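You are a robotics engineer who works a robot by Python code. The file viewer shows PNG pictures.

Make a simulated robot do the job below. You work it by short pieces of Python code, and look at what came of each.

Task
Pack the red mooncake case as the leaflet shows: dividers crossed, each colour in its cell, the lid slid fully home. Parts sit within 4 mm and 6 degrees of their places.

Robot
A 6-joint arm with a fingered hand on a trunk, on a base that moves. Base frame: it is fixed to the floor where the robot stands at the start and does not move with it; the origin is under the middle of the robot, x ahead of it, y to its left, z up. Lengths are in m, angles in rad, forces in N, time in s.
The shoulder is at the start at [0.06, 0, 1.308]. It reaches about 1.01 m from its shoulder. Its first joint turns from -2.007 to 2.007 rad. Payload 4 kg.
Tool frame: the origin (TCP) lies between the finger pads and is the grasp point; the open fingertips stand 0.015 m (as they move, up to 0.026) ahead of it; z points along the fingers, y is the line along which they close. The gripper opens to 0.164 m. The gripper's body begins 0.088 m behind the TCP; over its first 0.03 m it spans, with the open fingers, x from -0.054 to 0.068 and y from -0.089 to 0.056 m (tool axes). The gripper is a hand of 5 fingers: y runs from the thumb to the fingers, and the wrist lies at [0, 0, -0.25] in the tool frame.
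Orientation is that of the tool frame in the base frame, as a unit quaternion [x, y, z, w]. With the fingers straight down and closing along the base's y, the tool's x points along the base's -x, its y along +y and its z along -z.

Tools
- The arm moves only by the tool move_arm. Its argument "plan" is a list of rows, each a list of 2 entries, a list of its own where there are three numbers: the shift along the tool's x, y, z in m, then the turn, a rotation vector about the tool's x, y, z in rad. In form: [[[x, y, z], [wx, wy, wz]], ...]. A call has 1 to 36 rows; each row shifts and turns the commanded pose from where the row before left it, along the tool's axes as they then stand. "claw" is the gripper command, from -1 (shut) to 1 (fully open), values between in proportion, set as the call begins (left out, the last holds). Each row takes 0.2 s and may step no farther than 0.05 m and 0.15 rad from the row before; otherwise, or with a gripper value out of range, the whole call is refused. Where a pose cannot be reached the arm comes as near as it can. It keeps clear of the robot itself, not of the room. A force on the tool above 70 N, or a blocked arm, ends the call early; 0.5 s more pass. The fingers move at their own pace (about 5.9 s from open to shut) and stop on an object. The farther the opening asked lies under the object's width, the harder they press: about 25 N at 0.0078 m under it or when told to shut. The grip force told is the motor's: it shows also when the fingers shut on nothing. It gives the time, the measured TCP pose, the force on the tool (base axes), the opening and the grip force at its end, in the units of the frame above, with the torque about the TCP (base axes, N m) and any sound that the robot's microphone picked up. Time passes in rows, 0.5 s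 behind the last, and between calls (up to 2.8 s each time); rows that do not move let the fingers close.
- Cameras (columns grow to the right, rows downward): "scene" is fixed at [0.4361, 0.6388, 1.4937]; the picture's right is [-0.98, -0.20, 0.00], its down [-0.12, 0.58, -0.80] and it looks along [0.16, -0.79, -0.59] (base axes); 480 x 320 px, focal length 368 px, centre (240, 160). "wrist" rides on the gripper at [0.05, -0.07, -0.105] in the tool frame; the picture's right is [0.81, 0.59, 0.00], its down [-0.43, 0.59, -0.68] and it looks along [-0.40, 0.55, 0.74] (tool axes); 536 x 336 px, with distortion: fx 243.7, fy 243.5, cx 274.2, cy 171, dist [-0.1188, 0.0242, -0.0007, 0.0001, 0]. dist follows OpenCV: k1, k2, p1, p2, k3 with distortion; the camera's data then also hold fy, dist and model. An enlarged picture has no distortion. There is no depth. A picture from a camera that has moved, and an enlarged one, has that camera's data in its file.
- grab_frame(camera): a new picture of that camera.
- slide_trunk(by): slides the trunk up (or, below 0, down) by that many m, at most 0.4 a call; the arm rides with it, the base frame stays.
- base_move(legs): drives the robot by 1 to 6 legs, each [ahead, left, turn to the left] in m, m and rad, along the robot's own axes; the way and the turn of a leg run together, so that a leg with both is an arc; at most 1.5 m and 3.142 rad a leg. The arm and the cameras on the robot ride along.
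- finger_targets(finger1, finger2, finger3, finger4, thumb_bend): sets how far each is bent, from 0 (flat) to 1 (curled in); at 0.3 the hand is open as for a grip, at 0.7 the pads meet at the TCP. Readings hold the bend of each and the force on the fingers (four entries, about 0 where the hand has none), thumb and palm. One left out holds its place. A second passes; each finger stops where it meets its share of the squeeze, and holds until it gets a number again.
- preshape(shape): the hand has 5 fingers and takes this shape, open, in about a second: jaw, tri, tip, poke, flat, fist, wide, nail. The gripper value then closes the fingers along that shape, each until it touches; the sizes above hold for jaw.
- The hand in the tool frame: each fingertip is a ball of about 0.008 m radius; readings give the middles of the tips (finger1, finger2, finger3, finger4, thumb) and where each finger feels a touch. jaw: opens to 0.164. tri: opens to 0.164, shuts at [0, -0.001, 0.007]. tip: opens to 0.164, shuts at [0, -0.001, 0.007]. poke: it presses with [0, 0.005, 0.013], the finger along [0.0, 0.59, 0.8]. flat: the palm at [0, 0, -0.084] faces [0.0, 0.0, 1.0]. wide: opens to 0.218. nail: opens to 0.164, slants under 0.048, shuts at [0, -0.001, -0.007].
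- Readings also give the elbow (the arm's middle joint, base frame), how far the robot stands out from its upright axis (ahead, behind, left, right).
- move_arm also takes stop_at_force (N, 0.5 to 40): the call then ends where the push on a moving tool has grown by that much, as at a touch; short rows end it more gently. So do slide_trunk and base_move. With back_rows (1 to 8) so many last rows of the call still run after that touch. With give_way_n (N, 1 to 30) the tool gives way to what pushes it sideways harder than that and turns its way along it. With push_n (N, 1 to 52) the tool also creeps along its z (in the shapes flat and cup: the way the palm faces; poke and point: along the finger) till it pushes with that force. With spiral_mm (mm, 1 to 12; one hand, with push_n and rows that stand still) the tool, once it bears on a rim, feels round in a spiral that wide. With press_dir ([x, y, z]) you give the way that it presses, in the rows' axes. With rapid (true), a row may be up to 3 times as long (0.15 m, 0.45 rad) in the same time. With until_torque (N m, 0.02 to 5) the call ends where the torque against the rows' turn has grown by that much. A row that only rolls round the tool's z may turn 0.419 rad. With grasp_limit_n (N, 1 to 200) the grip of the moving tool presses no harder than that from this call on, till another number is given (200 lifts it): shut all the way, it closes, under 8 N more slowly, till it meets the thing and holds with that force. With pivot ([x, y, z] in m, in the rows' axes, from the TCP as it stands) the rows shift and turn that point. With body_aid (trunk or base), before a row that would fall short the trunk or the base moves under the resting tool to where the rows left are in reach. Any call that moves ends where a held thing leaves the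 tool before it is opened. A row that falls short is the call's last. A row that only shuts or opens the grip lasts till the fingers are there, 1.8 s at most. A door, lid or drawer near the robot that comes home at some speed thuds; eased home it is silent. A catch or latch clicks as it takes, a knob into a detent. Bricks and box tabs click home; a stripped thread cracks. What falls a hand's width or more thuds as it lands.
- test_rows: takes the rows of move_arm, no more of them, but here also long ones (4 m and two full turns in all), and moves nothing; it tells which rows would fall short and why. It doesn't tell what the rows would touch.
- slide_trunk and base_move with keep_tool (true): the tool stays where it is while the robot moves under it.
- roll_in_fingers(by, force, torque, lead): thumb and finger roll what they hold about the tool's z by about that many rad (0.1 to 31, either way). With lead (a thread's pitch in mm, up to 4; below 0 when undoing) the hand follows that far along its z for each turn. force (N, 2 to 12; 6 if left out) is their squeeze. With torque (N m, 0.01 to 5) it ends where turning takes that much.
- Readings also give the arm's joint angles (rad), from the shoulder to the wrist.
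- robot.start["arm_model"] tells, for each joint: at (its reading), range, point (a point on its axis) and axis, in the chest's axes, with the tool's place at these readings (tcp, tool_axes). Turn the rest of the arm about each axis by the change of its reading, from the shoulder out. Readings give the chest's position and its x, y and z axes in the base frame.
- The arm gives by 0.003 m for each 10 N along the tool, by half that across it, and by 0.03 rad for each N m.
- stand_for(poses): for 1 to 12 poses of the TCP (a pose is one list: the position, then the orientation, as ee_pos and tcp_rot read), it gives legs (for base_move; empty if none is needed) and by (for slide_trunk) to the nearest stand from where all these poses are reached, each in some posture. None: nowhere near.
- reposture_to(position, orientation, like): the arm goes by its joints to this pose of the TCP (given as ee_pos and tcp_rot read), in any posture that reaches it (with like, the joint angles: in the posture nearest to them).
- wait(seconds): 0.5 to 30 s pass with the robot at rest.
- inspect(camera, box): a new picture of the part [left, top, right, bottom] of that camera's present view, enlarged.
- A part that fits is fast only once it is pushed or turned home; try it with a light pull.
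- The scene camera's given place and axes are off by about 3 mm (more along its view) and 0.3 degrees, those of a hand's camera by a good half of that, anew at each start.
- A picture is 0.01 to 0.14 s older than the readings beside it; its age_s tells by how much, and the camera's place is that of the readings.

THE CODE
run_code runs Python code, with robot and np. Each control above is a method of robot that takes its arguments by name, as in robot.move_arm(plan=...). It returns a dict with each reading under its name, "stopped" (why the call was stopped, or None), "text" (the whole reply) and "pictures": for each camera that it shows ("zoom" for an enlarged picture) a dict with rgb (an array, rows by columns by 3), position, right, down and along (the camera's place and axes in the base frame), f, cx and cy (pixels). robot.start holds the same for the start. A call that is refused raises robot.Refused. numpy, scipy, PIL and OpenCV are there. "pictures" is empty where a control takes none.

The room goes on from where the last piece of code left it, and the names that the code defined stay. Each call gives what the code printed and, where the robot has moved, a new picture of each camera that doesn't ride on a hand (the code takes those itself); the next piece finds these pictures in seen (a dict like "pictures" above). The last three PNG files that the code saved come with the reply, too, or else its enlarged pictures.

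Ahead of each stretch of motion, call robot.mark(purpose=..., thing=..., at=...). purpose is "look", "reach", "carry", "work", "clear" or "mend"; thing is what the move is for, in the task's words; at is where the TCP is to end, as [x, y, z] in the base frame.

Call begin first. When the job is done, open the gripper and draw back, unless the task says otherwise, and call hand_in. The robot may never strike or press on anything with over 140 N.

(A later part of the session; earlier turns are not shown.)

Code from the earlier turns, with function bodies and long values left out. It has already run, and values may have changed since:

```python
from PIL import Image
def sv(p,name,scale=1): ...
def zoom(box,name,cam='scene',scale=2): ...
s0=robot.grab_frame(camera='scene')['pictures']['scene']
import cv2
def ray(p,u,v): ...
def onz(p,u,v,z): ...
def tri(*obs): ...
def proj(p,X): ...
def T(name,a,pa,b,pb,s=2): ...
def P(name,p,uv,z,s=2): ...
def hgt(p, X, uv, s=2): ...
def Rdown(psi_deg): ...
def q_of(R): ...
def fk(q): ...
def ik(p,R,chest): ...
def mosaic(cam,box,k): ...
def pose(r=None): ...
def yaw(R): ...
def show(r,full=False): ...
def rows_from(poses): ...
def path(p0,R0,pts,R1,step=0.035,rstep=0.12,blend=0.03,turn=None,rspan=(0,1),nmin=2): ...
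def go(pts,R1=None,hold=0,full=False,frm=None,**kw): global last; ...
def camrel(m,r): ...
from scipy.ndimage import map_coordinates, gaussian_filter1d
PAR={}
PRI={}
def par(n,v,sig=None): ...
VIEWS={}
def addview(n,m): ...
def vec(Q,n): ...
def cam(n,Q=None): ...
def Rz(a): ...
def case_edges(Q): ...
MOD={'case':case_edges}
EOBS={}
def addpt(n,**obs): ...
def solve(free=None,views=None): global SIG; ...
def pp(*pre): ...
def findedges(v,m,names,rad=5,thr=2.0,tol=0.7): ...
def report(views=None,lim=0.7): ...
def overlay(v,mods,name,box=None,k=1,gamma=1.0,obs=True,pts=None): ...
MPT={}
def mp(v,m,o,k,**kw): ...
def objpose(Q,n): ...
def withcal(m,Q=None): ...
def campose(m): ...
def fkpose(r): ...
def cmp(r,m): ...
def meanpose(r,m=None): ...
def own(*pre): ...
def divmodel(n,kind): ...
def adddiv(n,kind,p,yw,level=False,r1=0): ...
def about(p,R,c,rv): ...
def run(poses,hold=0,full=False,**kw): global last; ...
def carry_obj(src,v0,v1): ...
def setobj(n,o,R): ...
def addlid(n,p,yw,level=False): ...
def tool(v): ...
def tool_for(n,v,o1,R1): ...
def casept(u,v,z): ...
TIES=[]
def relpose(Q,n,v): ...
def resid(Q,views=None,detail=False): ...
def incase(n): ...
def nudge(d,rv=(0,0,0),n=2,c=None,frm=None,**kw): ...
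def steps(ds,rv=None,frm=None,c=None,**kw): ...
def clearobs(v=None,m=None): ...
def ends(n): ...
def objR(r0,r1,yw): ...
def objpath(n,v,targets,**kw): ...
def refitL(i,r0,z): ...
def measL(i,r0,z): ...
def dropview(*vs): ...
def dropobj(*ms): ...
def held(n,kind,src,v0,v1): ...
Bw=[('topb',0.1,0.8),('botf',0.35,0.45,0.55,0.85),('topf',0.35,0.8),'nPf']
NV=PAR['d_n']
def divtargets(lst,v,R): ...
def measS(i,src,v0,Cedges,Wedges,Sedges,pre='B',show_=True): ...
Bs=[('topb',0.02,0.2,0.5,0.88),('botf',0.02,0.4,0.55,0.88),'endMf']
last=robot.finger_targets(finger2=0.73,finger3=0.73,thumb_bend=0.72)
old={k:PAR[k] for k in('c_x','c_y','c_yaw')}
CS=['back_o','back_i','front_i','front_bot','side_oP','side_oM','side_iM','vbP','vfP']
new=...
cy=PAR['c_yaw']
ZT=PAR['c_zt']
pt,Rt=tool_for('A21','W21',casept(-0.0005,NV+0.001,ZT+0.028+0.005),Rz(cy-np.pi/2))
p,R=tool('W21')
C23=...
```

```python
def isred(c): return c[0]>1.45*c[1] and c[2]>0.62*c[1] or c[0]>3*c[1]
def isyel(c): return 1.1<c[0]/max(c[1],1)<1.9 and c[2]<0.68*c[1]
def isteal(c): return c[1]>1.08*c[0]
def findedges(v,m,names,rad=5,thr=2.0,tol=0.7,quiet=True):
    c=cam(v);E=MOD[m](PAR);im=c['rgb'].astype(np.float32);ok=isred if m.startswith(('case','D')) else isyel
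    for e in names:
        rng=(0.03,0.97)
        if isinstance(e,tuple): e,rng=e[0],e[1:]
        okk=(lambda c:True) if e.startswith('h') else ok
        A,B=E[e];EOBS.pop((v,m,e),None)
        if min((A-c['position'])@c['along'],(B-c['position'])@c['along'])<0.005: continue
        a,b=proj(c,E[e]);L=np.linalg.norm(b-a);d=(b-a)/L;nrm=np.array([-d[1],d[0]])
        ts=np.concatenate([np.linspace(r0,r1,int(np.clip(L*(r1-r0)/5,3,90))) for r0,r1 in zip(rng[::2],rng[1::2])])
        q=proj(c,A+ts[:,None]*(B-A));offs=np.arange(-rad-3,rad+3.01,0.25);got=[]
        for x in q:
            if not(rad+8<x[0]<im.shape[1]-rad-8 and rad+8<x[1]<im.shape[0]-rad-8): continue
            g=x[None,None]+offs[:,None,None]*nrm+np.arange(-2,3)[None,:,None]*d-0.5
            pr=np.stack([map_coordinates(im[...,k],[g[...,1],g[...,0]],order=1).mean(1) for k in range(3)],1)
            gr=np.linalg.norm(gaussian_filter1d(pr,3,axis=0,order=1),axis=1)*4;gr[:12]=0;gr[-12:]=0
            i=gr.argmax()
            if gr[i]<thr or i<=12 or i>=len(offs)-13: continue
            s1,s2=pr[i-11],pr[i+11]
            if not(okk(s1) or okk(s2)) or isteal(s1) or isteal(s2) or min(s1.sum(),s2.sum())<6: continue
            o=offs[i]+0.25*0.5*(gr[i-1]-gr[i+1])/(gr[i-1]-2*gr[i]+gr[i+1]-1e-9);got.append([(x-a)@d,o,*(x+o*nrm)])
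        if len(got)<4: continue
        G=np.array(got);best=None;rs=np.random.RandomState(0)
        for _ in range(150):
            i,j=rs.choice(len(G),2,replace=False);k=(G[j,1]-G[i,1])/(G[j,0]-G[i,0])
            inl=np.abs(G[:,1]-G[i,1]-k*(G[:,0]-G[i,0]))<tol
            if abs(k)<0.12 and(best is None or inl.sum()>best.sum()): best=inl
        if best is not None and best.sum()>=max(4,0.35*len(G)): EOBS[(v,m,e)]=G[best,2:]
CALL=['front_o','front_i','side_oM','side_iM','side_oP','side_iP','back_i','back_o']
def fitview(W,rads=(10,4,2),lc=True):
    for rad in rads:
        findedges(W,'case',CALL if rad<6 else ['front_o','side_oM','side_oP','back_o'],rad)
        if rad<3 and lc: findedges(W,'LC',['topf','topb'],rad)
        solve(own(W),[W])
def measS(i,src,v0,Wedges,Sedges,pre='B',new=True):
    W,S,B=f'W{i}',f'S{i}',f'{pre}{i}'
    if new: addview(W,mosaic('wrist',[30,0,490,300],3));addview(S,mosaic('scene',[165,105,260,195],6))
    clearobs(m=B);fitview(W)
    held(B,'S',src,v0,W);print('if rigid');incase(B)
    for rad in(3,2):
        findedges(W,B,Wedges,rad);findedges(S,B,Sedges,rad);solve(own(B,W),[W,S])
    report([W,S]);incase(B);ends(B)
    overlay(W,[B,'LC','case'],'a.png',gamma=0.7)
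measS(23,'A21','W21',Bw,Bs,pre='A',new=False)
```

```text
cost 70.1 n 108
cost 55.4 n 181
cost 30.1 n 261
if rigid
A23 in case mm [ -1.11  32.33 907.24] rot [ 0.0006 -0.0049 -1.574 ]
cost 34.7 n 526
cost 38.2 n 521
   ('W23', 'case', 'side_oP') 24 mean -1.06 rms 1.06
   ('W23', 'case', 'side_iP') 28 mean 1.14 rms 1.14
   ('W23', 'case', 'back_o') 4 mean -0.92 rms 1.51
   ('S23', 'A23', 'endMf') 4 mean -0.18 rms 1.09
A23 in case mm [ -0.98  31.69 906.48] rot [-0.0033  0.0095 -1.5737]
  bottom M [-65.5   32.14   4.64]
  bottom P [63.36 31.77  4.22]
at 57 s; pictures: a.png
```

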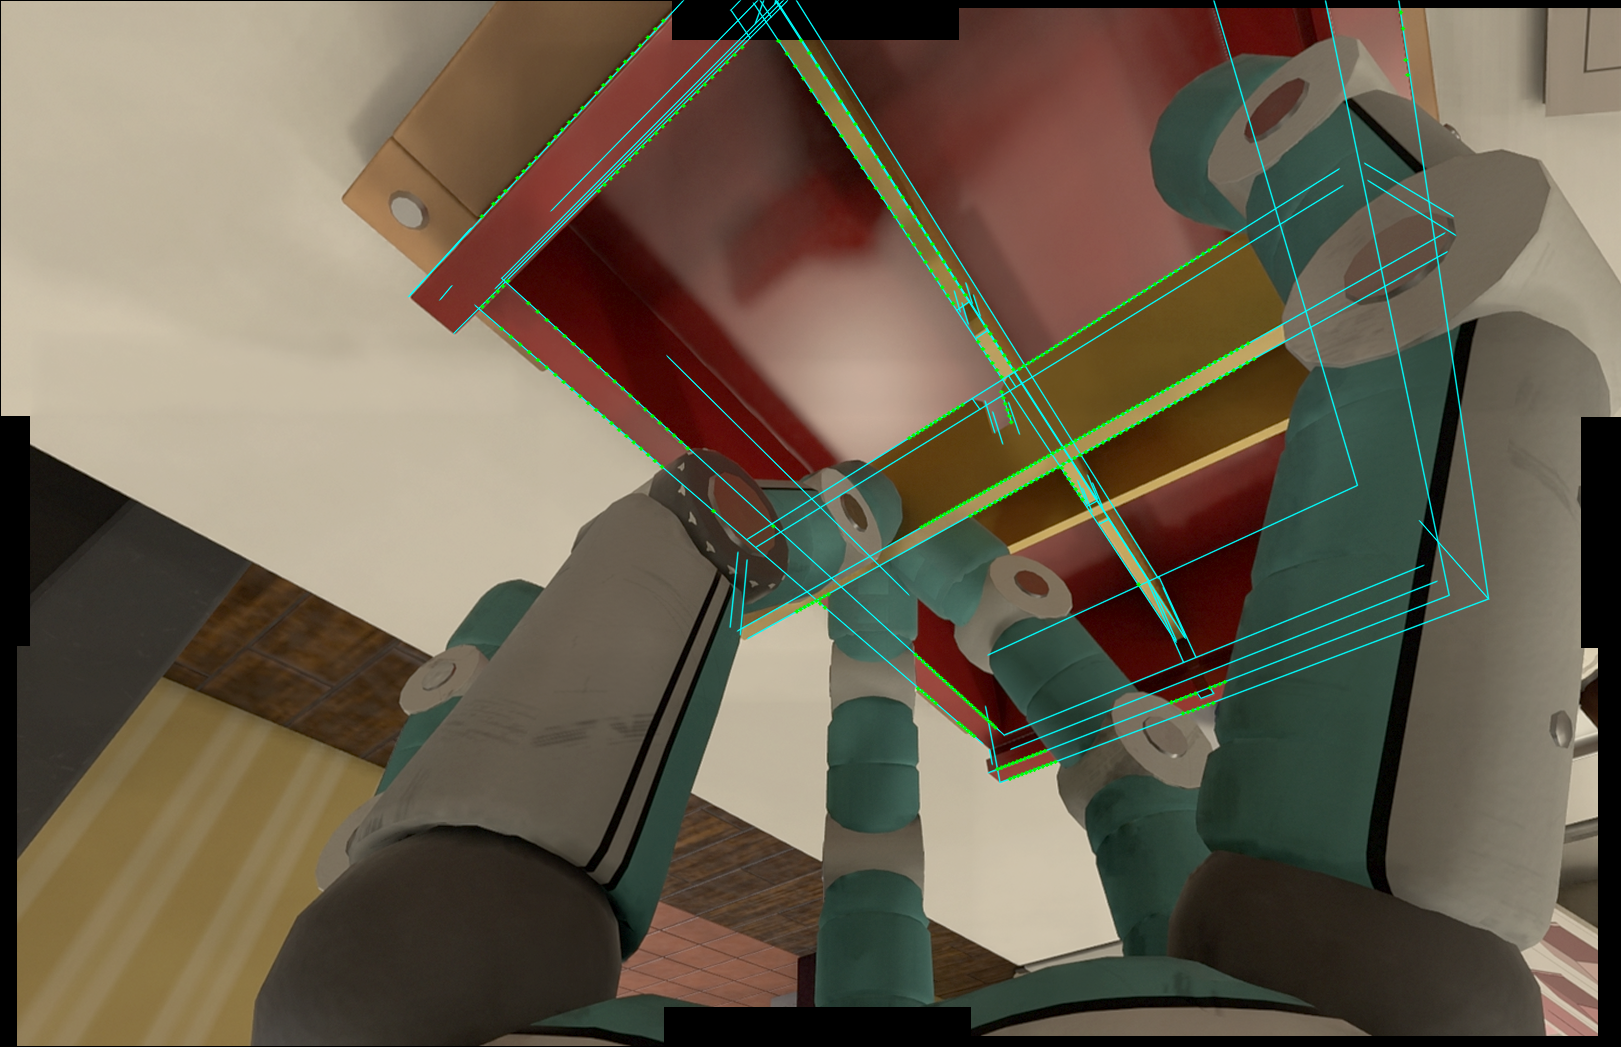

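```python
RB=objR(PAR['A23_r0'],PAR['A23_r1'],cy-np.pi/2)
objpath('A23','W23',divtargets([(-0.0011,0.002),(-0.0012,-0.002),(-0.0011,-0.006),(-0.0007,-0.010),(-0.0006,-0.014),(-0.0006,-0.018),(-0.0006,-0.021)],NV,RB),stop_at_force=3)
measS(24,'A23','W23',Bw,Bs,pre='A')
```

```text
t 59.2 p [ 0.6591 -0.1817  0.8849] psi -92.06 zax [-0.0072 -0.0679 -0.9977] F [-0.3, -0.2, 0.1] T [0.0, 0.01, -0.01] gap 0.0612 ff 14.3 stopped None
  extra {'touch': [None, [0.0044, 0.0052, 0.0074], [-0.0035, 0.0043, 0.0072], None, [0.0003, 0.0011, 0.0059]], "joints allow a turn about the tool's z of": [1.571, -4.363]}
cost 5.1 n 108
cost 11.9 n 209
cost 17.0 n 361
if rigid
A24 in case mm [ -0.47  35.4  881.57] rot [-0.0042  0.0086 -1.5755]
cost 22.2 n 611
cost 22.4 n 613
   ('W24', 'case', 'side_oP') 35 mean 0.46 rms 1.12
A24 in case mm [ -0.76  35.48 881.71] rot [ 0.0103  0.0037 -1.5617]
  bottom M [-64.9  35.  -21. ]
  bottom P [ 63.95  36.18 -19.67]
at 59 s; pictures: scene, a.png
```

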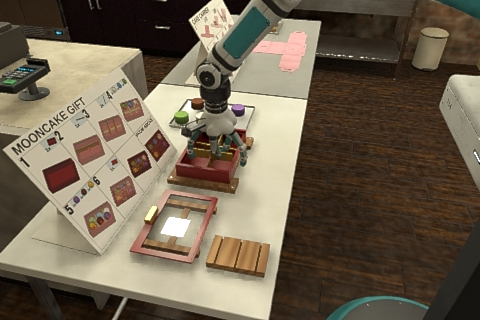

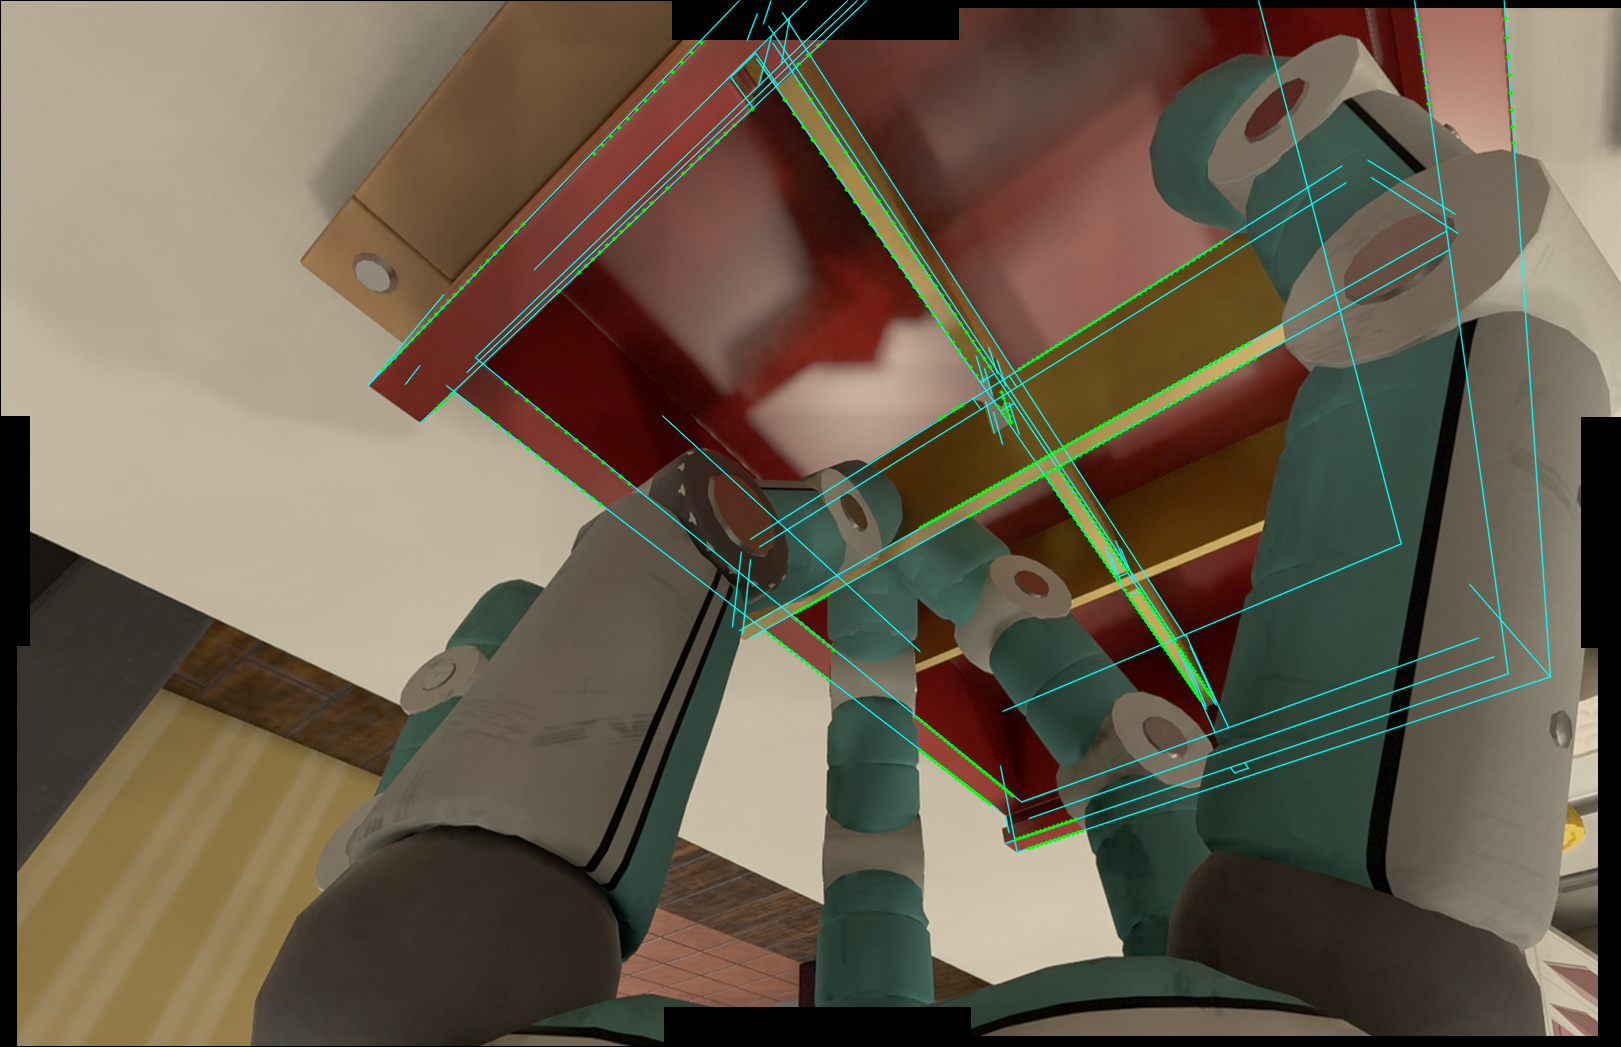

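```python
steps([[0.0005,-0.0008,-z] for z in(0.002,0.005,0.009,0.0135,0.018,0.0225,0.026,0.0285,0.0305)],stop_at_force=3,hold=2,frm=tool('W24'),full=True)
measS(25,'A24','W24',Bw[:3],Bs[:2],pre='A')
overlay('S25',[],'b.png',k=2)
```

```text
t 61.5 p [ 0.6603 -0.1817  0.8538] psi -92.06 zax [-0.0072 -0.0679 -0.9977] F [0.0, -0.2, 1.2] T [0.03, 0.01, -0.02] gap 0.0612 ff 14.4 stopped None
  bend [0.36, 0.68, 0.68, 0.36, 0.7] forces [0.0, 8.5, 8.3, 0.0, 11.2, 0.0] 
  tips [[0.0744, -0.0242, 0.0059], [0.0058, 0.0079, 0.0066], [-0.0059, 0.0086, 0.0074], [-0.0749, -0.0238, 0.007], [0.0003, -0.0042, 0.0062]] 
  q [0.269, 1.197, 0.0, 1.283, -0.11, 0.654, 1.424]
  extra {'mean force': [-0.21, 0.31, 1.41], 'touch': [None, [0.0048, 0.0058, 0.0066], [-0.0037, 0.0059, 0.0076], None, [-0.0007, 0.0007, 0.006]], "joints allow a turn about the tool's z of": [1.571, -4.363]}
cost 9.5 n 110
cost 25.1 n 225
cost 20.8 n 372
if rigid
A25 in case mm [ -0.54  35.52 851.22] rot [ 0.0098  0.0023 -1.5593]
cost 57.9 n 471
cost 35.2 n 556
   ('W25', 'case', 'side_oP') 36 mean -0.33 rms 0.78
   ('W25', 'case', 'side_iP') 42 mean 0.37 rms 1.10
   ('S25', 'A25', 'topb') 17 mean -0.84 rms 0.93
   ('S25', 'A25', 'botf') 10 mean 0.59 rms 0.70
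A25 in case mm [ -0.75  33.58 849.43] rot [-0.0617  0.0275 -1.6259]
  bottom M [-66.65  37.93 -48.58]
  bottom P [ 61.78  30.95 -56.53]
at 62 s; pictures: scene, a.png, b.png
```

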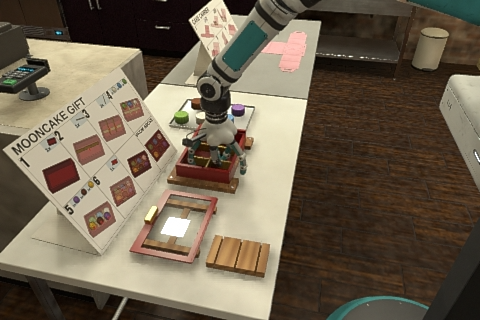

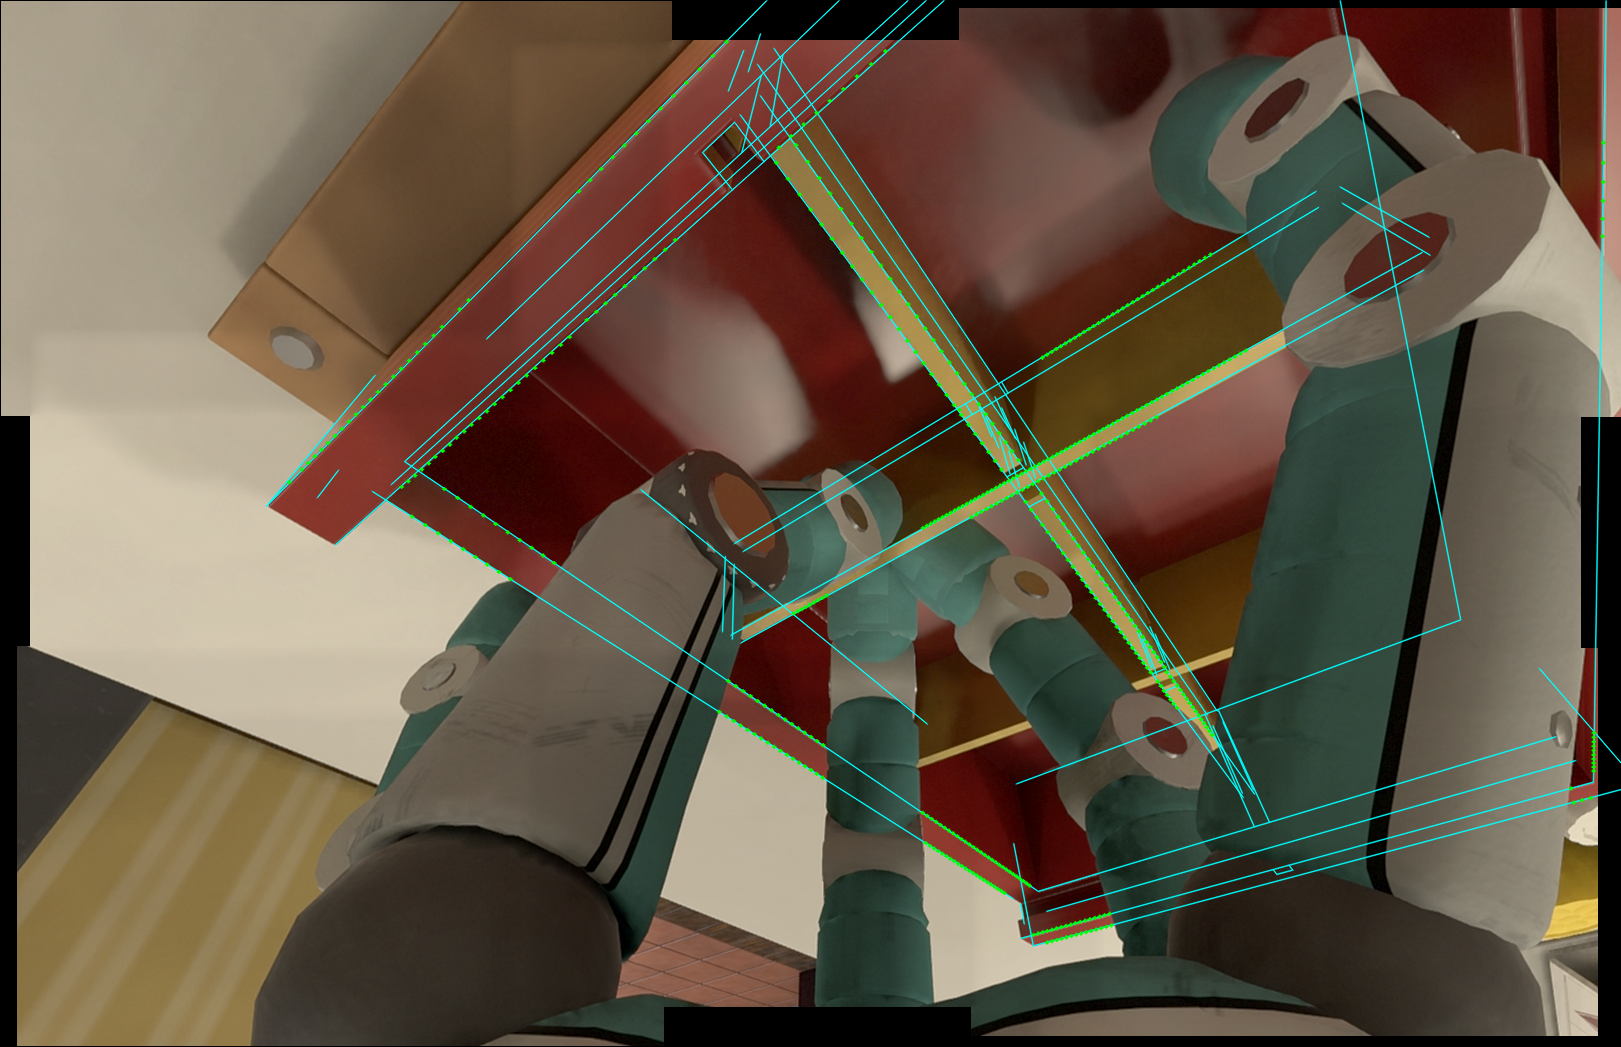

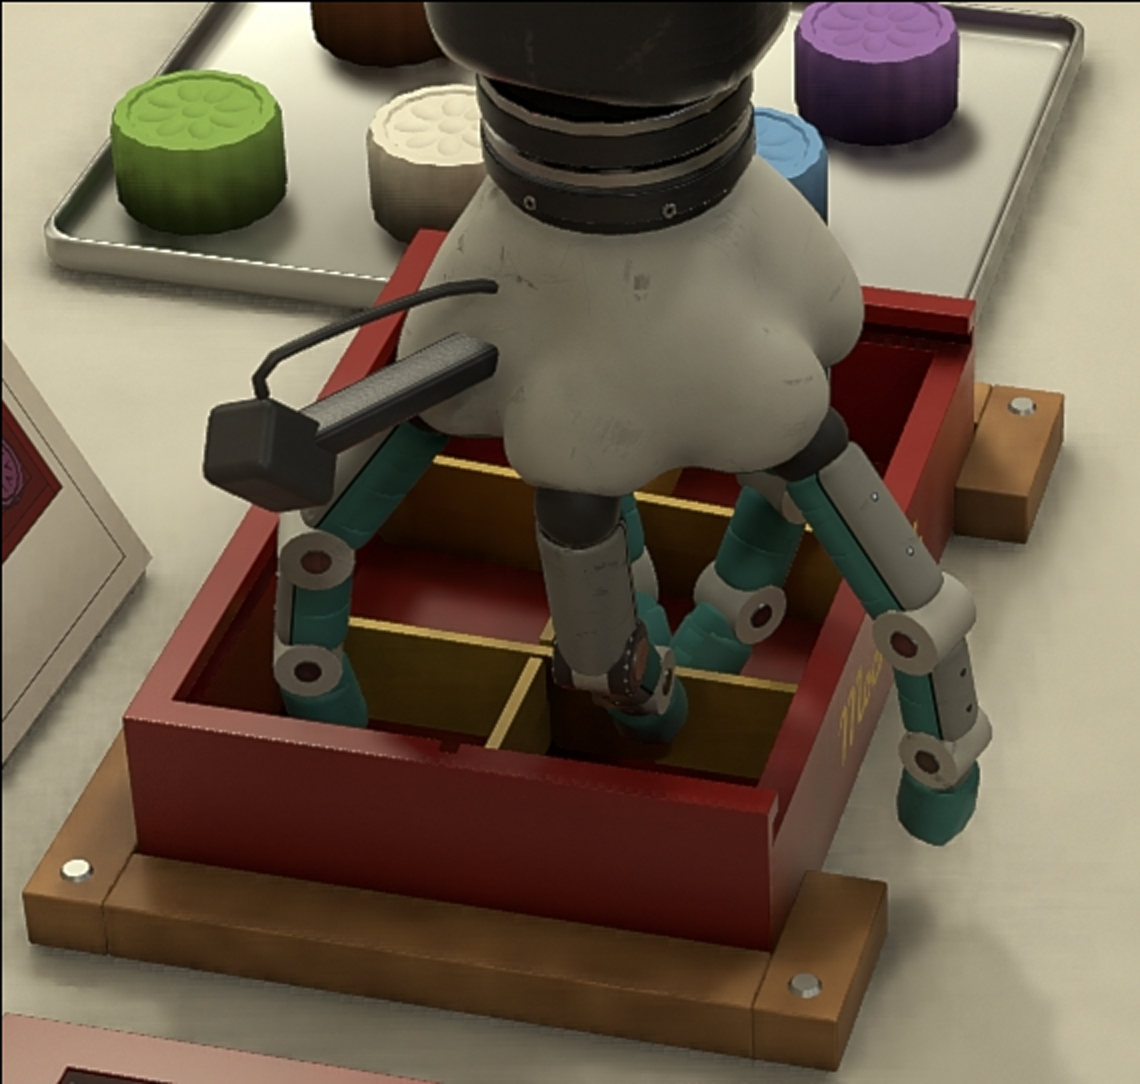

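```python
dropview('W23','S23','W24','S24','W25','S25');dropobj('A23','A24','A25')
robot.mark(purpose='clear',thing='second short divider',at=[0.66,-0.182,0.93])
last=robot.finger_targets(finger2=0.64,finger3=0.64,thumb_bend=0.65);show(last,True)
p,R=meanpose(last)
go([[p[0],p[1],0.92]],frm=(p,R),step=0.018)
cS=cam('S0')
ck0=dict(brown=(467.5,77.5),yellow=(586.5,90.5),purple=(711.5,114.5),green=(371.5,157),white=(499.5,164.5),blue=(643.5,175.5))
print(tri((cS,*ck0['purple']),(cam('W10'),193,863),(cam('W6'),92,776)),tri((cS,*ck0['green']),(cam('W10'),738,895),(cam('W6'),596,823)))
def rectify(c,ctr,z,half,res,yw=0):
    n=int(2*half/res);g=(np.arange(n)+0.5)*res-half
    X=np.stack(np.broadcast_arrays(-g[:,None],-g[None,:],0*g[:,None]),-1).reshape(-1,3)@Rz(yw).T+[ctr[0],ctr[1],z]
    q=(proj(c,X)-0.5).reshape(n,n,2).astype(np.float32);return cv2.remap(c['rgb'],q[...,0],q[...,1],cv2.INTER_CUBIC)
z=zoom([165,110,265,195],'b.png')
```

```text
t 62.4 p [ 0.6603 -0.1818  0.8534] psi -92.06 zax [-0.0072 -0.0679 -0.9977] F [-0.1, -0.1, 0.0] T [0.03, -0.03, -0.01] gap 0.0587 ff 0.1 stopped None
  bend [0.36, 0.64, 0.64, 0.36, 0.65] forces [0.1, 0.0, 0.0, 0.1, 0.0, 0.0] 
  tips [[0.0744, -0.0242, 0.0059], [0.012, 0.0165, 0.0067], [-0.0118, 0.0163, 0.0071], [-0.0749, -0.0238, 0.007], [-0.0005, -0.0187, 0.0058]] 
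  q [0.269, 1.197, 0.0, 1.283, -0.11, 0.654, 1.422]
  extra {'mean force': [-0.13, -0.22, 0.3]}
t 64.1 p [ 0.6593 -0.1831  0.9207] psi -92.06 zax [-0.0072 -0.0679 -0.9977] F [-0.1, -0.2, 0.9] T [-0.03, 0.06, -0.01] gap 0.0587 ff 0.1 stopped None
  extra {"joints allow a turn about the tool's z of": [1.571, -4.363]}
(array([ 0.674 , -0.5176,  0.8481]), [np.float64(0.00022402932786304042), np.float64(0.0013867584114047832), np.float64(0.0014799082097451124)]) (array([ 0.8565, -0.4222,  0.8498]), [np.float64(0.00029371421447887237), np.float64(0.000361862704960228), np.float64(0.0006070457005906462)])
at 64 s; pictures: scene, b.png
```

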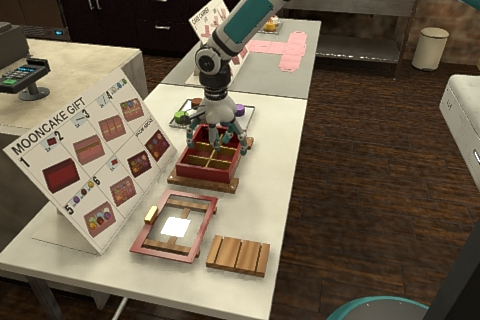

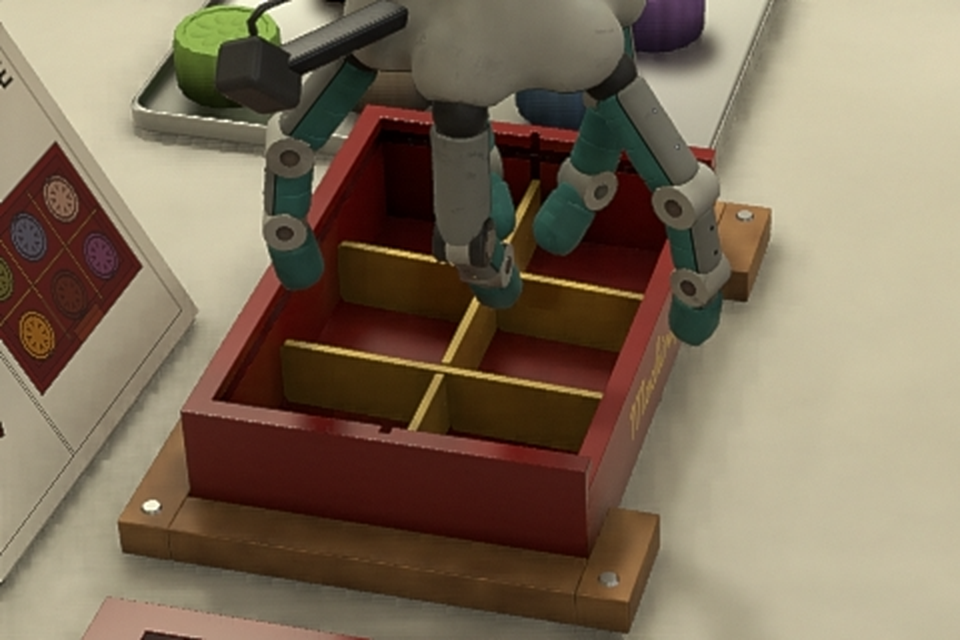

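```python
ZC=0.8495
CK={k:onz(cS,*uv,ZC) for k,uv in ck0.items()}
def cakesheet(c,pos,name,z=None,yw=0,gamma=1.0):
    ims=[]
    for k,x in pos.items():
        im=rectify(c,x,x[2] if z is None else z,0.04,0.0002,yw);im=(255*(im/255.)**gamma).astype(np.uint8).copy()
        cv2.circle(im,(200,200),125,(0,255,255),1,cv2.LINE_AA);cv2.drawMarker(im,(200,200),(0,255,255),cv2.MARKER_CROSS,12);cv2.putText(im,k,(5,20),0,0.7,(255,255,255),2);ims.append(im)
    while len(ims)%3 and len(ims)>3: ims.append(ims[0]*0)
    Image.fromarray(np.vstack([np.hstack(ims[i:i+3]) for i in range(0,len(ims),3)])).save(name)
cakesheet(cS,CK,'a.png',yw=cy)
for k,x in CK.items(): print(k,x)
def cylmodel(x,h=0.028,r=0.025,R=np.eye(3)):
    a=np.linspace(0,2*np.pi,37);E={}
    for n,dz in(('t',0),('b',-h)):
        P_=np.array(x)+np.c_[r*np.cos(a),r*np.sin(a),0*a+dz]@R.T
        for i in range(36): E[f'{n}{i}']=P_[i:i+2]
    return E
for k in CK: MOD['k'+k]=(lambda k:lambda Q:cylmodel(CK[k]))(k)
overlay('S0',['k'+k for k in CK],'b.png',box=(290,40,830,260),k=2.5)
overlay('W10',['k'+k for k in CK],'c.png',box=(60,660,860,960),k=1.8,gamma=0.7)
```

```text
brown [ 0.8308 -0.53    0.8495]
yellow [ 0.7547 -0.5292  0.8495]
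purple [ 0.6735 -0.5156  0.8495]
green [ 0.8568 -0.4232  0.8495]
white [ 0.7816 -0.4306  0.8495]
blue [ 0.6971 -0.4359  0.8495]
at 64 s; pictures: a.png, b.png, c.png
```

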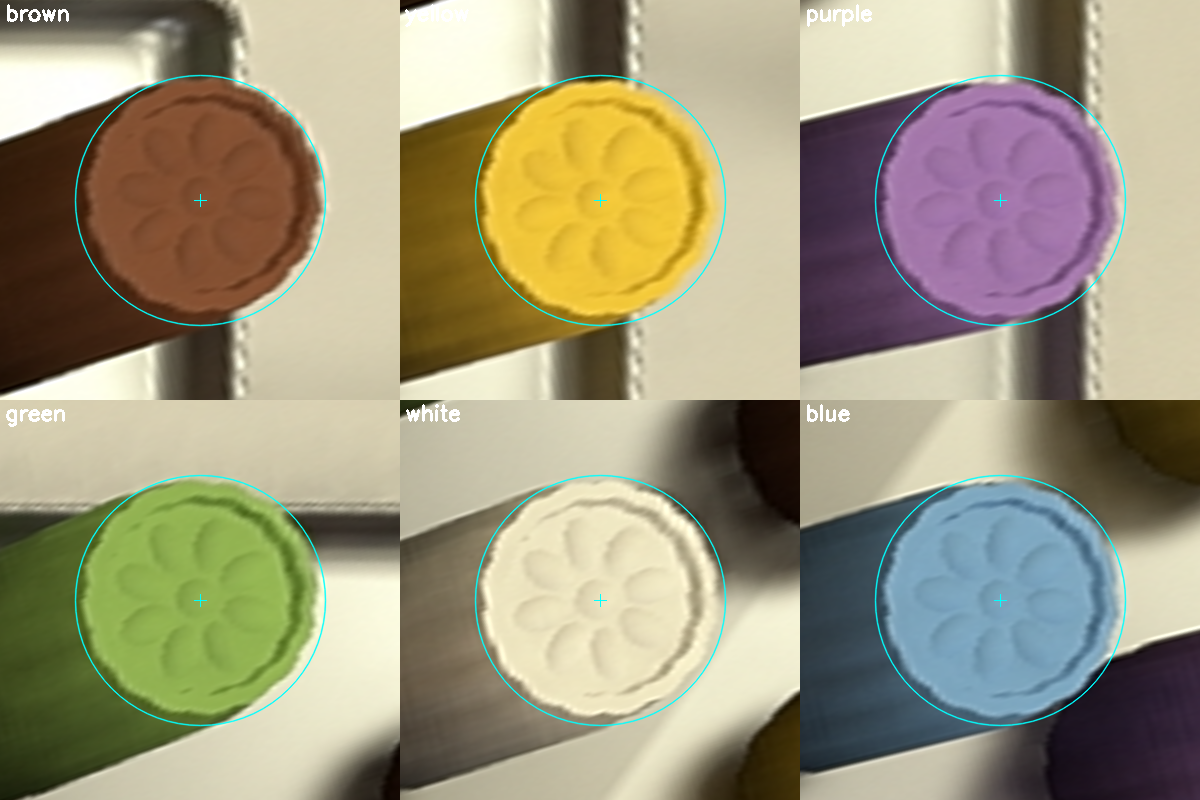

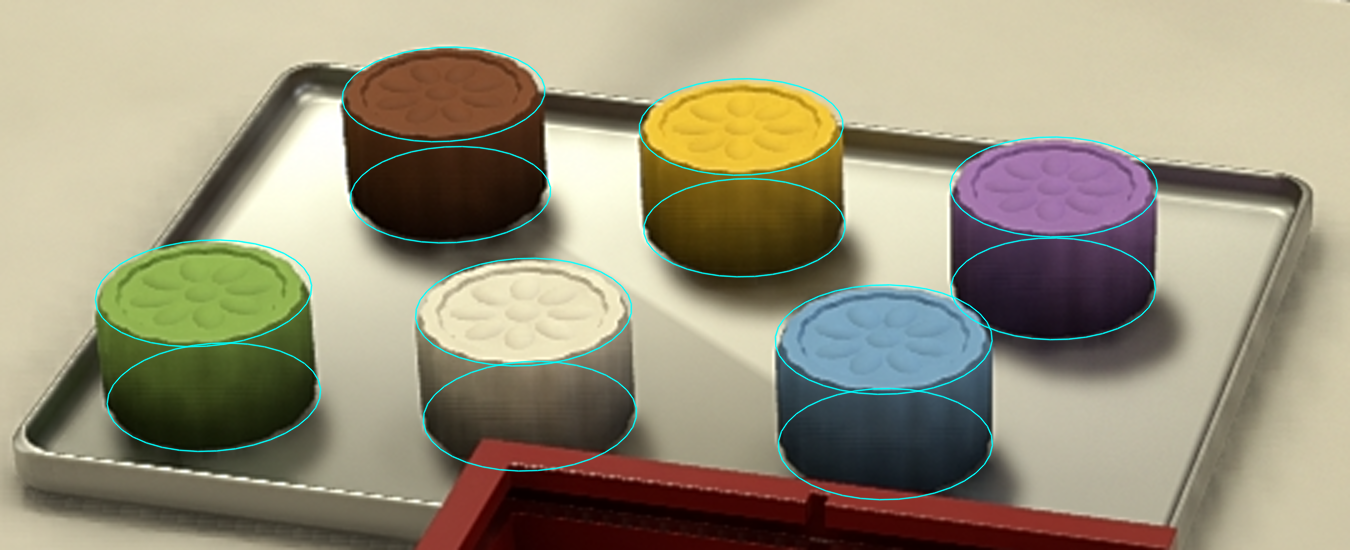

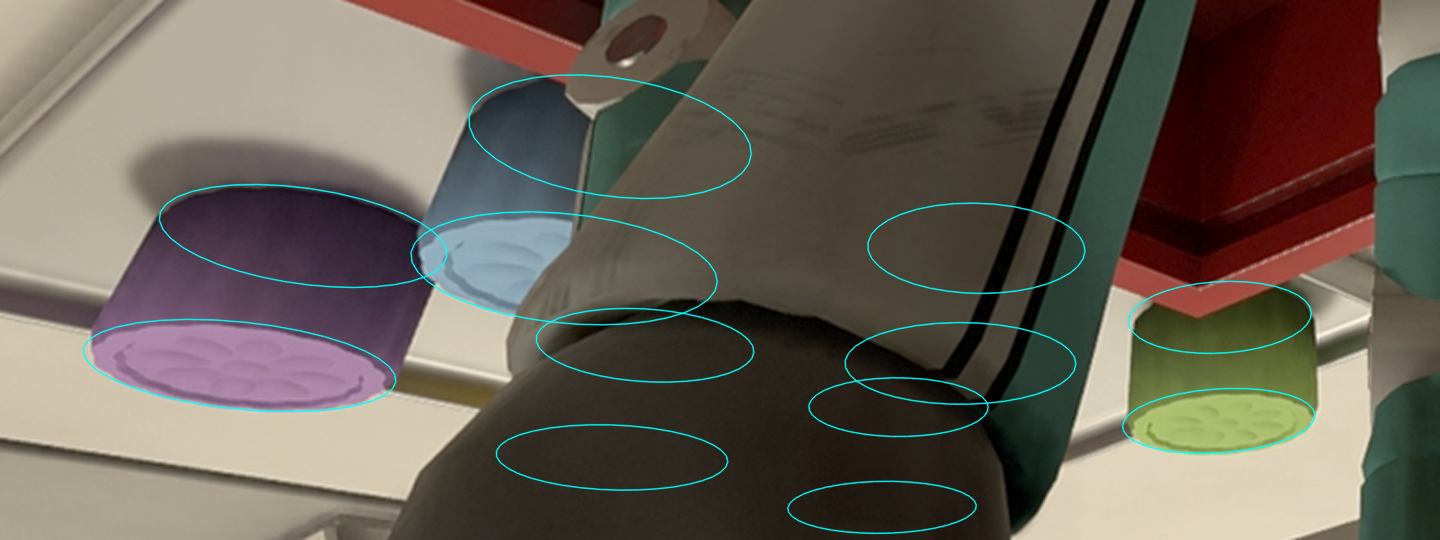

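```python
FANG=np.radians([-18,54,126,198,-90])
def finger(i,b):
    bs=[0,0.13,0.3,0.36,0.64,0.7]
    tip=(np.interp(b,bs,[0.119,0.109,0.09,0.078,0.020,0.008]),np.interp(b,bs,[-0.011,-0.003,0.007,0.007,0.007,0.007]))
    th=i==4
    dip=(np.interp(b,bs,[0.104,0.095,0.086,0.080,0.030 if th else 0.0365,0.019 if th else 0.026]),np.interp(b,bs,[-0.025,-0.018,-0.012,-0.012,-0.010 if th else -0.005,-0.009 if th else -0.004]))
    pip=(np.interp(b,bs,[0.080,0.071,0.070,0.070,0.051 if th else 0.056,0.044 if th else 0.05]),np.interp(b,bs,[-0.05,-0.043,-0.043,-0.043,-0.035,-0.035]))
    J=np.array([tip,dip,pip,(0.043,-0.088)]);J=np.c_[J[:,0]*np.cos(FANG[i]),J[:,0]*np.sin(FANG[i]),J[:,1]]
    t=np.linspace(0,1,8)[:,None]
    return np.vstack([J[k]+t*(J[k+1]-J[k]) for k in range(3)]),np.r_[np.linspace(0.008,0.009,8),np.full(8,0.0095),np.full(8,0.0105)]
def boxd(X,lo,hi):
    d=np.maximum(np.array(lo)-X,X-np.array(hi));return np.linalg.norm(np.maximum(d,0),axis=1)+np.minimum(d.max(1),0)
a_,b_,w_=0.0765,0.111,0.0089;ZF=PAR['c_zf']
BOX=[((a_-w_,-b_,0.8),(a_,b_,ZT)),((-a_,-b_,0.8),(-a_+w_,b_,ZF)),((-a_,b_-w_,0.8),(a_,b_,ZT)),((-a_,-b_,0.8),(a_,-b_+w_,ZT)),
     ((-0.0015,-b_,0.8),(0.0015,b_,0.8525)),((-a_,0.033,0.8),(a_,0.036,0.8525)),((-a_,-0.036,0.8),(a_,-0.033,0.8525))]
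c0=withcal(dict(s0,cam='scene'))
LA=onz(c0,304/3,763/3,0.82);LB=onz(c0,533/3,455/3,0.82);e1=(LA-LB)/np.linalg.norm(LA-LB);e2=np.array([e1[1],-e1[0],0])
o,d=ray(c0,362/3,204/3);LT=o+d*((LB-o)@e1)/(d@e1);print('leaflet',LA,LB,LT)
up=(LT-LB)/np.linalg.norm(LT-LB);LR=np.stack([e1,up,np.cross(e1,up)],1)
def clear(p,R,bends,cakes=(),each=False):
    out=[]
    for i,b in enumerate(bends):
        X,rad=finger(i,b);Xw=p+X@R.T;Xc=(Xw-casept(0,0,0))@Rz(cy)
        ds=[boxd(Xc,*bx) for bx in BOX]+[boxd((Xw-LB)@LR,(0,0,-0.003),(np.linalg.norm(LA-LB),0.32,0.003))]
        for x in cakes:
            d=np.c_[np.linalg.norm(Xw[:,:2]-x[:2],axis=1)-0.025,Xw[:,2]-x[2]];ds.append(np.linalg.norm(np.maximum(d,0),axis=1)+np.minimum(d.max(1),0))
        out.append((np.min(ds,0)-rad).min())
    return np.array(out) if each else min(out)
CELL=dict(green=(0.0346,0.069),blue=(0.0346,0),white=(0.0346,-0.069),yellow=(-0.0346,0.069),brown=(-0.0346,0),purple=(-0.0346,-0.069))
def lowest(uv,psi,bends,idx):
    for z in np.arange(0.892,0.855,-0.001):
        if clear(casept(*uv,z),Rdown(psi),bends,each=True)[idx].min()<0: return round(z+0.001,3)
    return 0.855
for k,uv in CELL.items():
    res=[(lowest(uv,ps,[0,0.573,0.573,0,0.573],[1,2,4]),ps) for ps in range(-180,180,3)]
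    m=min(res)[0];print(k,m)
    for z,ps in res:
        if z<=m+0.001: print('    ',ps,z,'idle',lowest(uv,ps,[0.03,.57,.57,0.03,.57],[0]),lowest(uv,ps,[0.03,.57,.57,0.03,.57],[3]))
```

```text
leaflet [0.8467 0.1746 0.82  ] [ 0.8108 -0.243   0.82  ] [ 0.9578 -0.2556  1.0779]
green 0.882
     -138 0.882 idle 0.855 0.855
     -135 0.882 idle 0.858 0.855
blue 0.868
     -126 0.868 idle 0.855 0.855
     -123 0.868 idle 0.869 0.855
     -120 0.868 idle 0.879 0.855
     -117 0.868 idle 0.88 0.855
     -114 0.868 idle 0.88 0.855
     -111 0.868 idle 0.88 0.855
     -108 0.868 idle 0.88 0.859
     -105 0.868 idle 0.878 0.861
     -102 0.868 idle 0.877 0.861
     -99 0.868 idle 0.874 0.861
     96 0.868 idle 0.861 0.879
     99 0.868 idle 0.861 0.88
     102 0.868 idle 0.861 0.88
     105 0.868 idle 0.859 0.88
     108 0.868 idle 0.855 0.88
     111 0.868 idle 0.855 0.878
     114 0.868 idle 0.855 0.877
     117 0.868 idle 0.855 0.874
     120 0.868 idle 0.855 0.871
     123 0.868 idle 0.855 0.868
white 0.882
     132 0.882 idle 0.855 0.862
     135 0.882 idle 0.855 0.857
yellow 0.874
     -42 0.874 idle 0.855 0.855
     -39 0.875 idle 0.855 0.855
brown 0.868
     -96 0.868 idle 0.873 0.855
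     -93 0.868 idle 0.873 0.855
     -90 0.868 idle 0.873 0.855
     -87 0.868 idle 0.873 0.855
     -84 0.868 idle 0.873 0.855
     -81 0.868 idle 0.873 0.855
     -78 0.868 idle 0.873 0.855
     -75 0.868 idle 0.871 0.855
     -72 0.868 idle 0.855 0.855
     -69 0.868 idle 0.855 0.855
     -66 0.868 idle 0.855 0.855
     -63 0.868 idle 0.855 0.855
     -60 0.868 idle 0.855 0.855
     -57 0.868 idle 0.855 0.855
     -54 0.868 idle 0.871 0.855
     -51 0.868 idle 0.873 0.855
     -48 0.868 idle 0.873 0.855
     45 0.868 idle 0.855 0.873
     48 0.868 idle 0.855 0.873
     51 0.868 idle 0.855 0.871
     54 0.868 idle 0.855 0.855
     57 0.868 idle 0.855 0.855
     60 0.868 idle 0.855 0.855
     63 0.868 idle 0.855 0.855
     66 0.868 idle 0.855 0.855
     69 0.868 idle 0.855 0.855
     72 0.868 idle 0.855 0.871
     75 0.868 idle 0.855 0.873
     78 0.868 idle 0.855 0.873
     81 0.868 idle 0.855 0.873
     84 0.868 idle 0.855 0.873
     87 0.868 idle 0.855 0.873
     90 0.868 idle 0.855 0.873
     93 0.868 idle 0.855 0.873
purple 0.874
     36 0.875 idle 0.855 0.855
     39 0.874 idle 0.855 0.855
at 64 s; pictures: none, as the robot has not moved
```

```python
b_of=lambda r:0.3+(0.09-r)/0.205
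def grip(e,rr):
    rf=-0.809*e+np.sqrt(rr**2-(0.588*e)**2);return b_of(rf),b_of(rr+e)
def lowest2(uv,psi,e,rr=0.0345,idle=0.02,m=0.0):
    bf,bt=grip(e,rr);R=Rdown(psi)
    for z in np.arange(0.890,0.86,-0.001):
        if clear(casept(*uv,z)+R[:,1]*e,R,[idle,bf,bf,idle,bt])<m: return round(z+0.001,3)
    return 0.86
for k,rng,sh in(('blue',range(-141,-80,4),(-1,0)),('green',range(-148,-124,3),(-1,-1)),('white',range(122,146,3),(-1,1)),('yellow',range(-54,-28,3),(1,-1)),('purple',range(28,54,3),(1,1)),('brown',range(48,80,4),(1,0))):
    print(k,list(rng))
    for e in(0,0.012,0.02):
        for s in(0,0.001):
            print('  e',e,'s',s,[int(round(lowest2(np.array(CELL[k])+s*np.array(sh),ps,e)*1e3))-800 for ps in rng])
```

```text
blue [-141, -137, -133, -129, -125, -121, -117, -113, -109, -105, -101, -97, -93, -89, -85, -81]
  e 0 s 0 [86, 82, 77, 71, 68, 78, 80, 81, 81, 79, 77, 73, 75, 79, 81, 84]
  e 0 s 0.001 [83, 79, 74, 71, 68, 76, 79, 79, 79, 77, 75, 71, 74, 77, 80, 83]
  e 0.012 s 0 [86, 82, 75, 69, 68, 68, 68, 74, 75, 75, 74, 72, 69, 74, 77, 79]
  e 0.012 s 0.001 [83, 78, 72, 68, 68, 68, 68, 73, 74, 74, 73, 71, 68, 72, 76, 78]
  e 0.02 s 0 [86, 81, 74, 68, 68, 68, 68, 68, 72, 73, 73, 72, 70, 68, 74, 78]
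  e 0.02 s 0.001 [84, 77, 70, 68, 68, 68, 68, 68, 70, 71, 71, 70, 68, 68, 71, 77]
green [-148, -145, -142, -139, -136, -133, -130, -127]
  e 0 s 0 [88, 87, 86, 84, 81, 85, 87, 88]
  e 0 s 0.001 [87, 86, 84, 81, 79, 82, 85, 87]
  e 0.012 s 0 [88, 88, 86, 84, 81, 85, 87, 88]
  e 0.012 s 0.001 [88, 87, 85, 81, 77, 82, 85, 87]
  e 0.02 s 0 [88, 88, 86, 84, 81, 85, 87, 88]
  e 0.02 s 0.001 [88, 87, 85, 81, 77, 82, 85, 87]
white [122, 125, 128, 131, 134, 137, 140, 143]
  e 0 s 0 [88, 87, 86, 84, 82, 85, 87, 88]
  e 0 s 0.001 [87, 86, 84, 81, 79, 82, 85, 87]
  e 0.012 s 0 [88, 87, 86, 84, 81, 85, 87, 88]
  e 0.012 s 0.001 [88, 86, 84, 81, 78, 82, 85, 87]
  e 0.02 s 0 [88, 88, 86, 84, 81, 85, 87, 88]
  e 0.02 s 0.001 [88, 86, 85, 80, 77, 82, 85, 87]
yellow [-54, -51, -48, -45, -42, -39, -36, -33, -30]
  e 0 s 0 [87, 85, 83, 79, 75, 75, 76, 77, 77]
  e 0 s 0.001 [86, 83, 80, 77, 72, 74, 75, 76, 77]
  e 0.012 s 0 [87, 86, 82, 78, 74, 75, 76, 77, 77]
  e 0.012 s 0.001 [86, 83, 79, 75, 71, 74, 75, 76, 77]
  e 0.02 s 0 [87, 86, 82, 77, 74, 75, 76, 77, 77]
  e 0.02 s 0.001 [86, 83, 79, 74, 72, 74, 75, 76, 77]
purple [28, 31, 34, 37, 40, 43, 46, 49, 52]
  e 0 s 0 [77, 76, 76, 75, 76, 80, 83, 86, 87]
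  e 0 s 0.001 [76, 76, 75, 73, 74, 78, 81, 84, 86]
  e 0.012 s 0 [77, 77, 76, 75, 75, 79, 84, 86, 87]
  e 0.012 s 0.001 [76, 76, 75, 73, 71, 76, 80, 84, 86]
  e 0.02 s 0 [77, 77, 76, 75, 73, 79, 84, 86, 87]
  e 0.02 s 0.001 [77, 76, 75, 74, 70, 75, 80, 84, 86]
brown [48, 52, 56, 60, 64, 68, 72, 76]
  e 0 s 0 [73, 70, 68, 68, 68, 68, 71, 73]
  e 0 s 0.001 [73, 70, 68, 68, 68, 68, 71, 73]
  e 0.012 s 0 [68, 68, 68, 68, 68, 70, 72, 73]
  e 0.012 s 0.001 [68, 68, 68, 68, 68, 71, 73, 73]
  e 0.02 s 0 [68, 68, 68, 68, 68, 72, 73, 73]
  e 0.02 s 0.001 [68, 68, 68, 68, 70, 72, 73, 73]
at 64 s; pictures: none, as the robot has not moved
```

```python
ch=np.array([0.113,-0.29,1.3073])
for p_,a in((CK['brown'],60),(CK['green'],-135),([0.771,0.058,0.85],180),([0.465,-0.216,0.885],0)):
    q,e=ik(p_,Rdown(a),ch);print(np.round(q,2),round(e,4))
robot.mark(purpose='reach',thing='blue mooncake',at=[0.697,-0.436,0.852])
last=robot.base_move(legs=[[0.11,-0.29,0]]);show(last,True);print(last['robot x, y, heading'],last['chest position'])
addview('W26',mosaic('wrist',[30,0,490,300],2));cmp(last,VIEWS['W26'])
overlay('W26',['k'+k for k in CK if (CK[k]-cam('W26')['position'])@cam('W26')['along']>0.06],'a.png')
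```

```text
[ 0.35  1.45  0.    0.77  0.    0.92 -1.4 ] 0.0
[ 0.19  1.43 -0.    0.8   0.    0.91  2.16] 0.0
[-0.53  1.41 -0.    0.85  0.    0.89 -2.62] 0.0
[-0.25  0.75 -0.    2.41 -0.06 -0.01  0.3 ] 0.0
t 66.5 p [ 0.7698 -0.4744  0.9196] psi -92.28 zax [-0.0094 -0.0678 -0.9977] F [0.8, -0.5, 0.4] T [0.04, -0.02, -0.01] gap 0.0587 ff 0.0 stopped None
  bend [0.36, 0.64, 0.64, 0.36, 0.65] forces [0.0, 0.1, 0.1, 0.0, 0.0, 0.1] 
  tips [[0.0744, -0.0242, 0.0059], [0.012, 0.0165, 0.0067], [-0.0118, 0.0163, 0.0071], [-0.0749, -0.0238, 0.007], [-0.0005, -0.0187, 0.0058]] 
  q [0.272, 1.051, 0.0, 1.368, -0.103, 0.714, 1.41]
[0.1091, -0.2871, -0.006] [0.1142, -0.2891, 1.3077]
    read [ 0.7698 -0.4744  0.9196] psi -92.28 [-0.0094 -0.0678 -0.9977]
    cam [ 0.7675 -0.4756  0.9201] psi -92.13 [-0.009  -0.0676 -0.9977]
    fk [ 0.7695 -0.4754  0.9216] psi -92.15 [-0.0094 -0.0684 -0.9976]
at 67 s; pictures: scene, a.png
```

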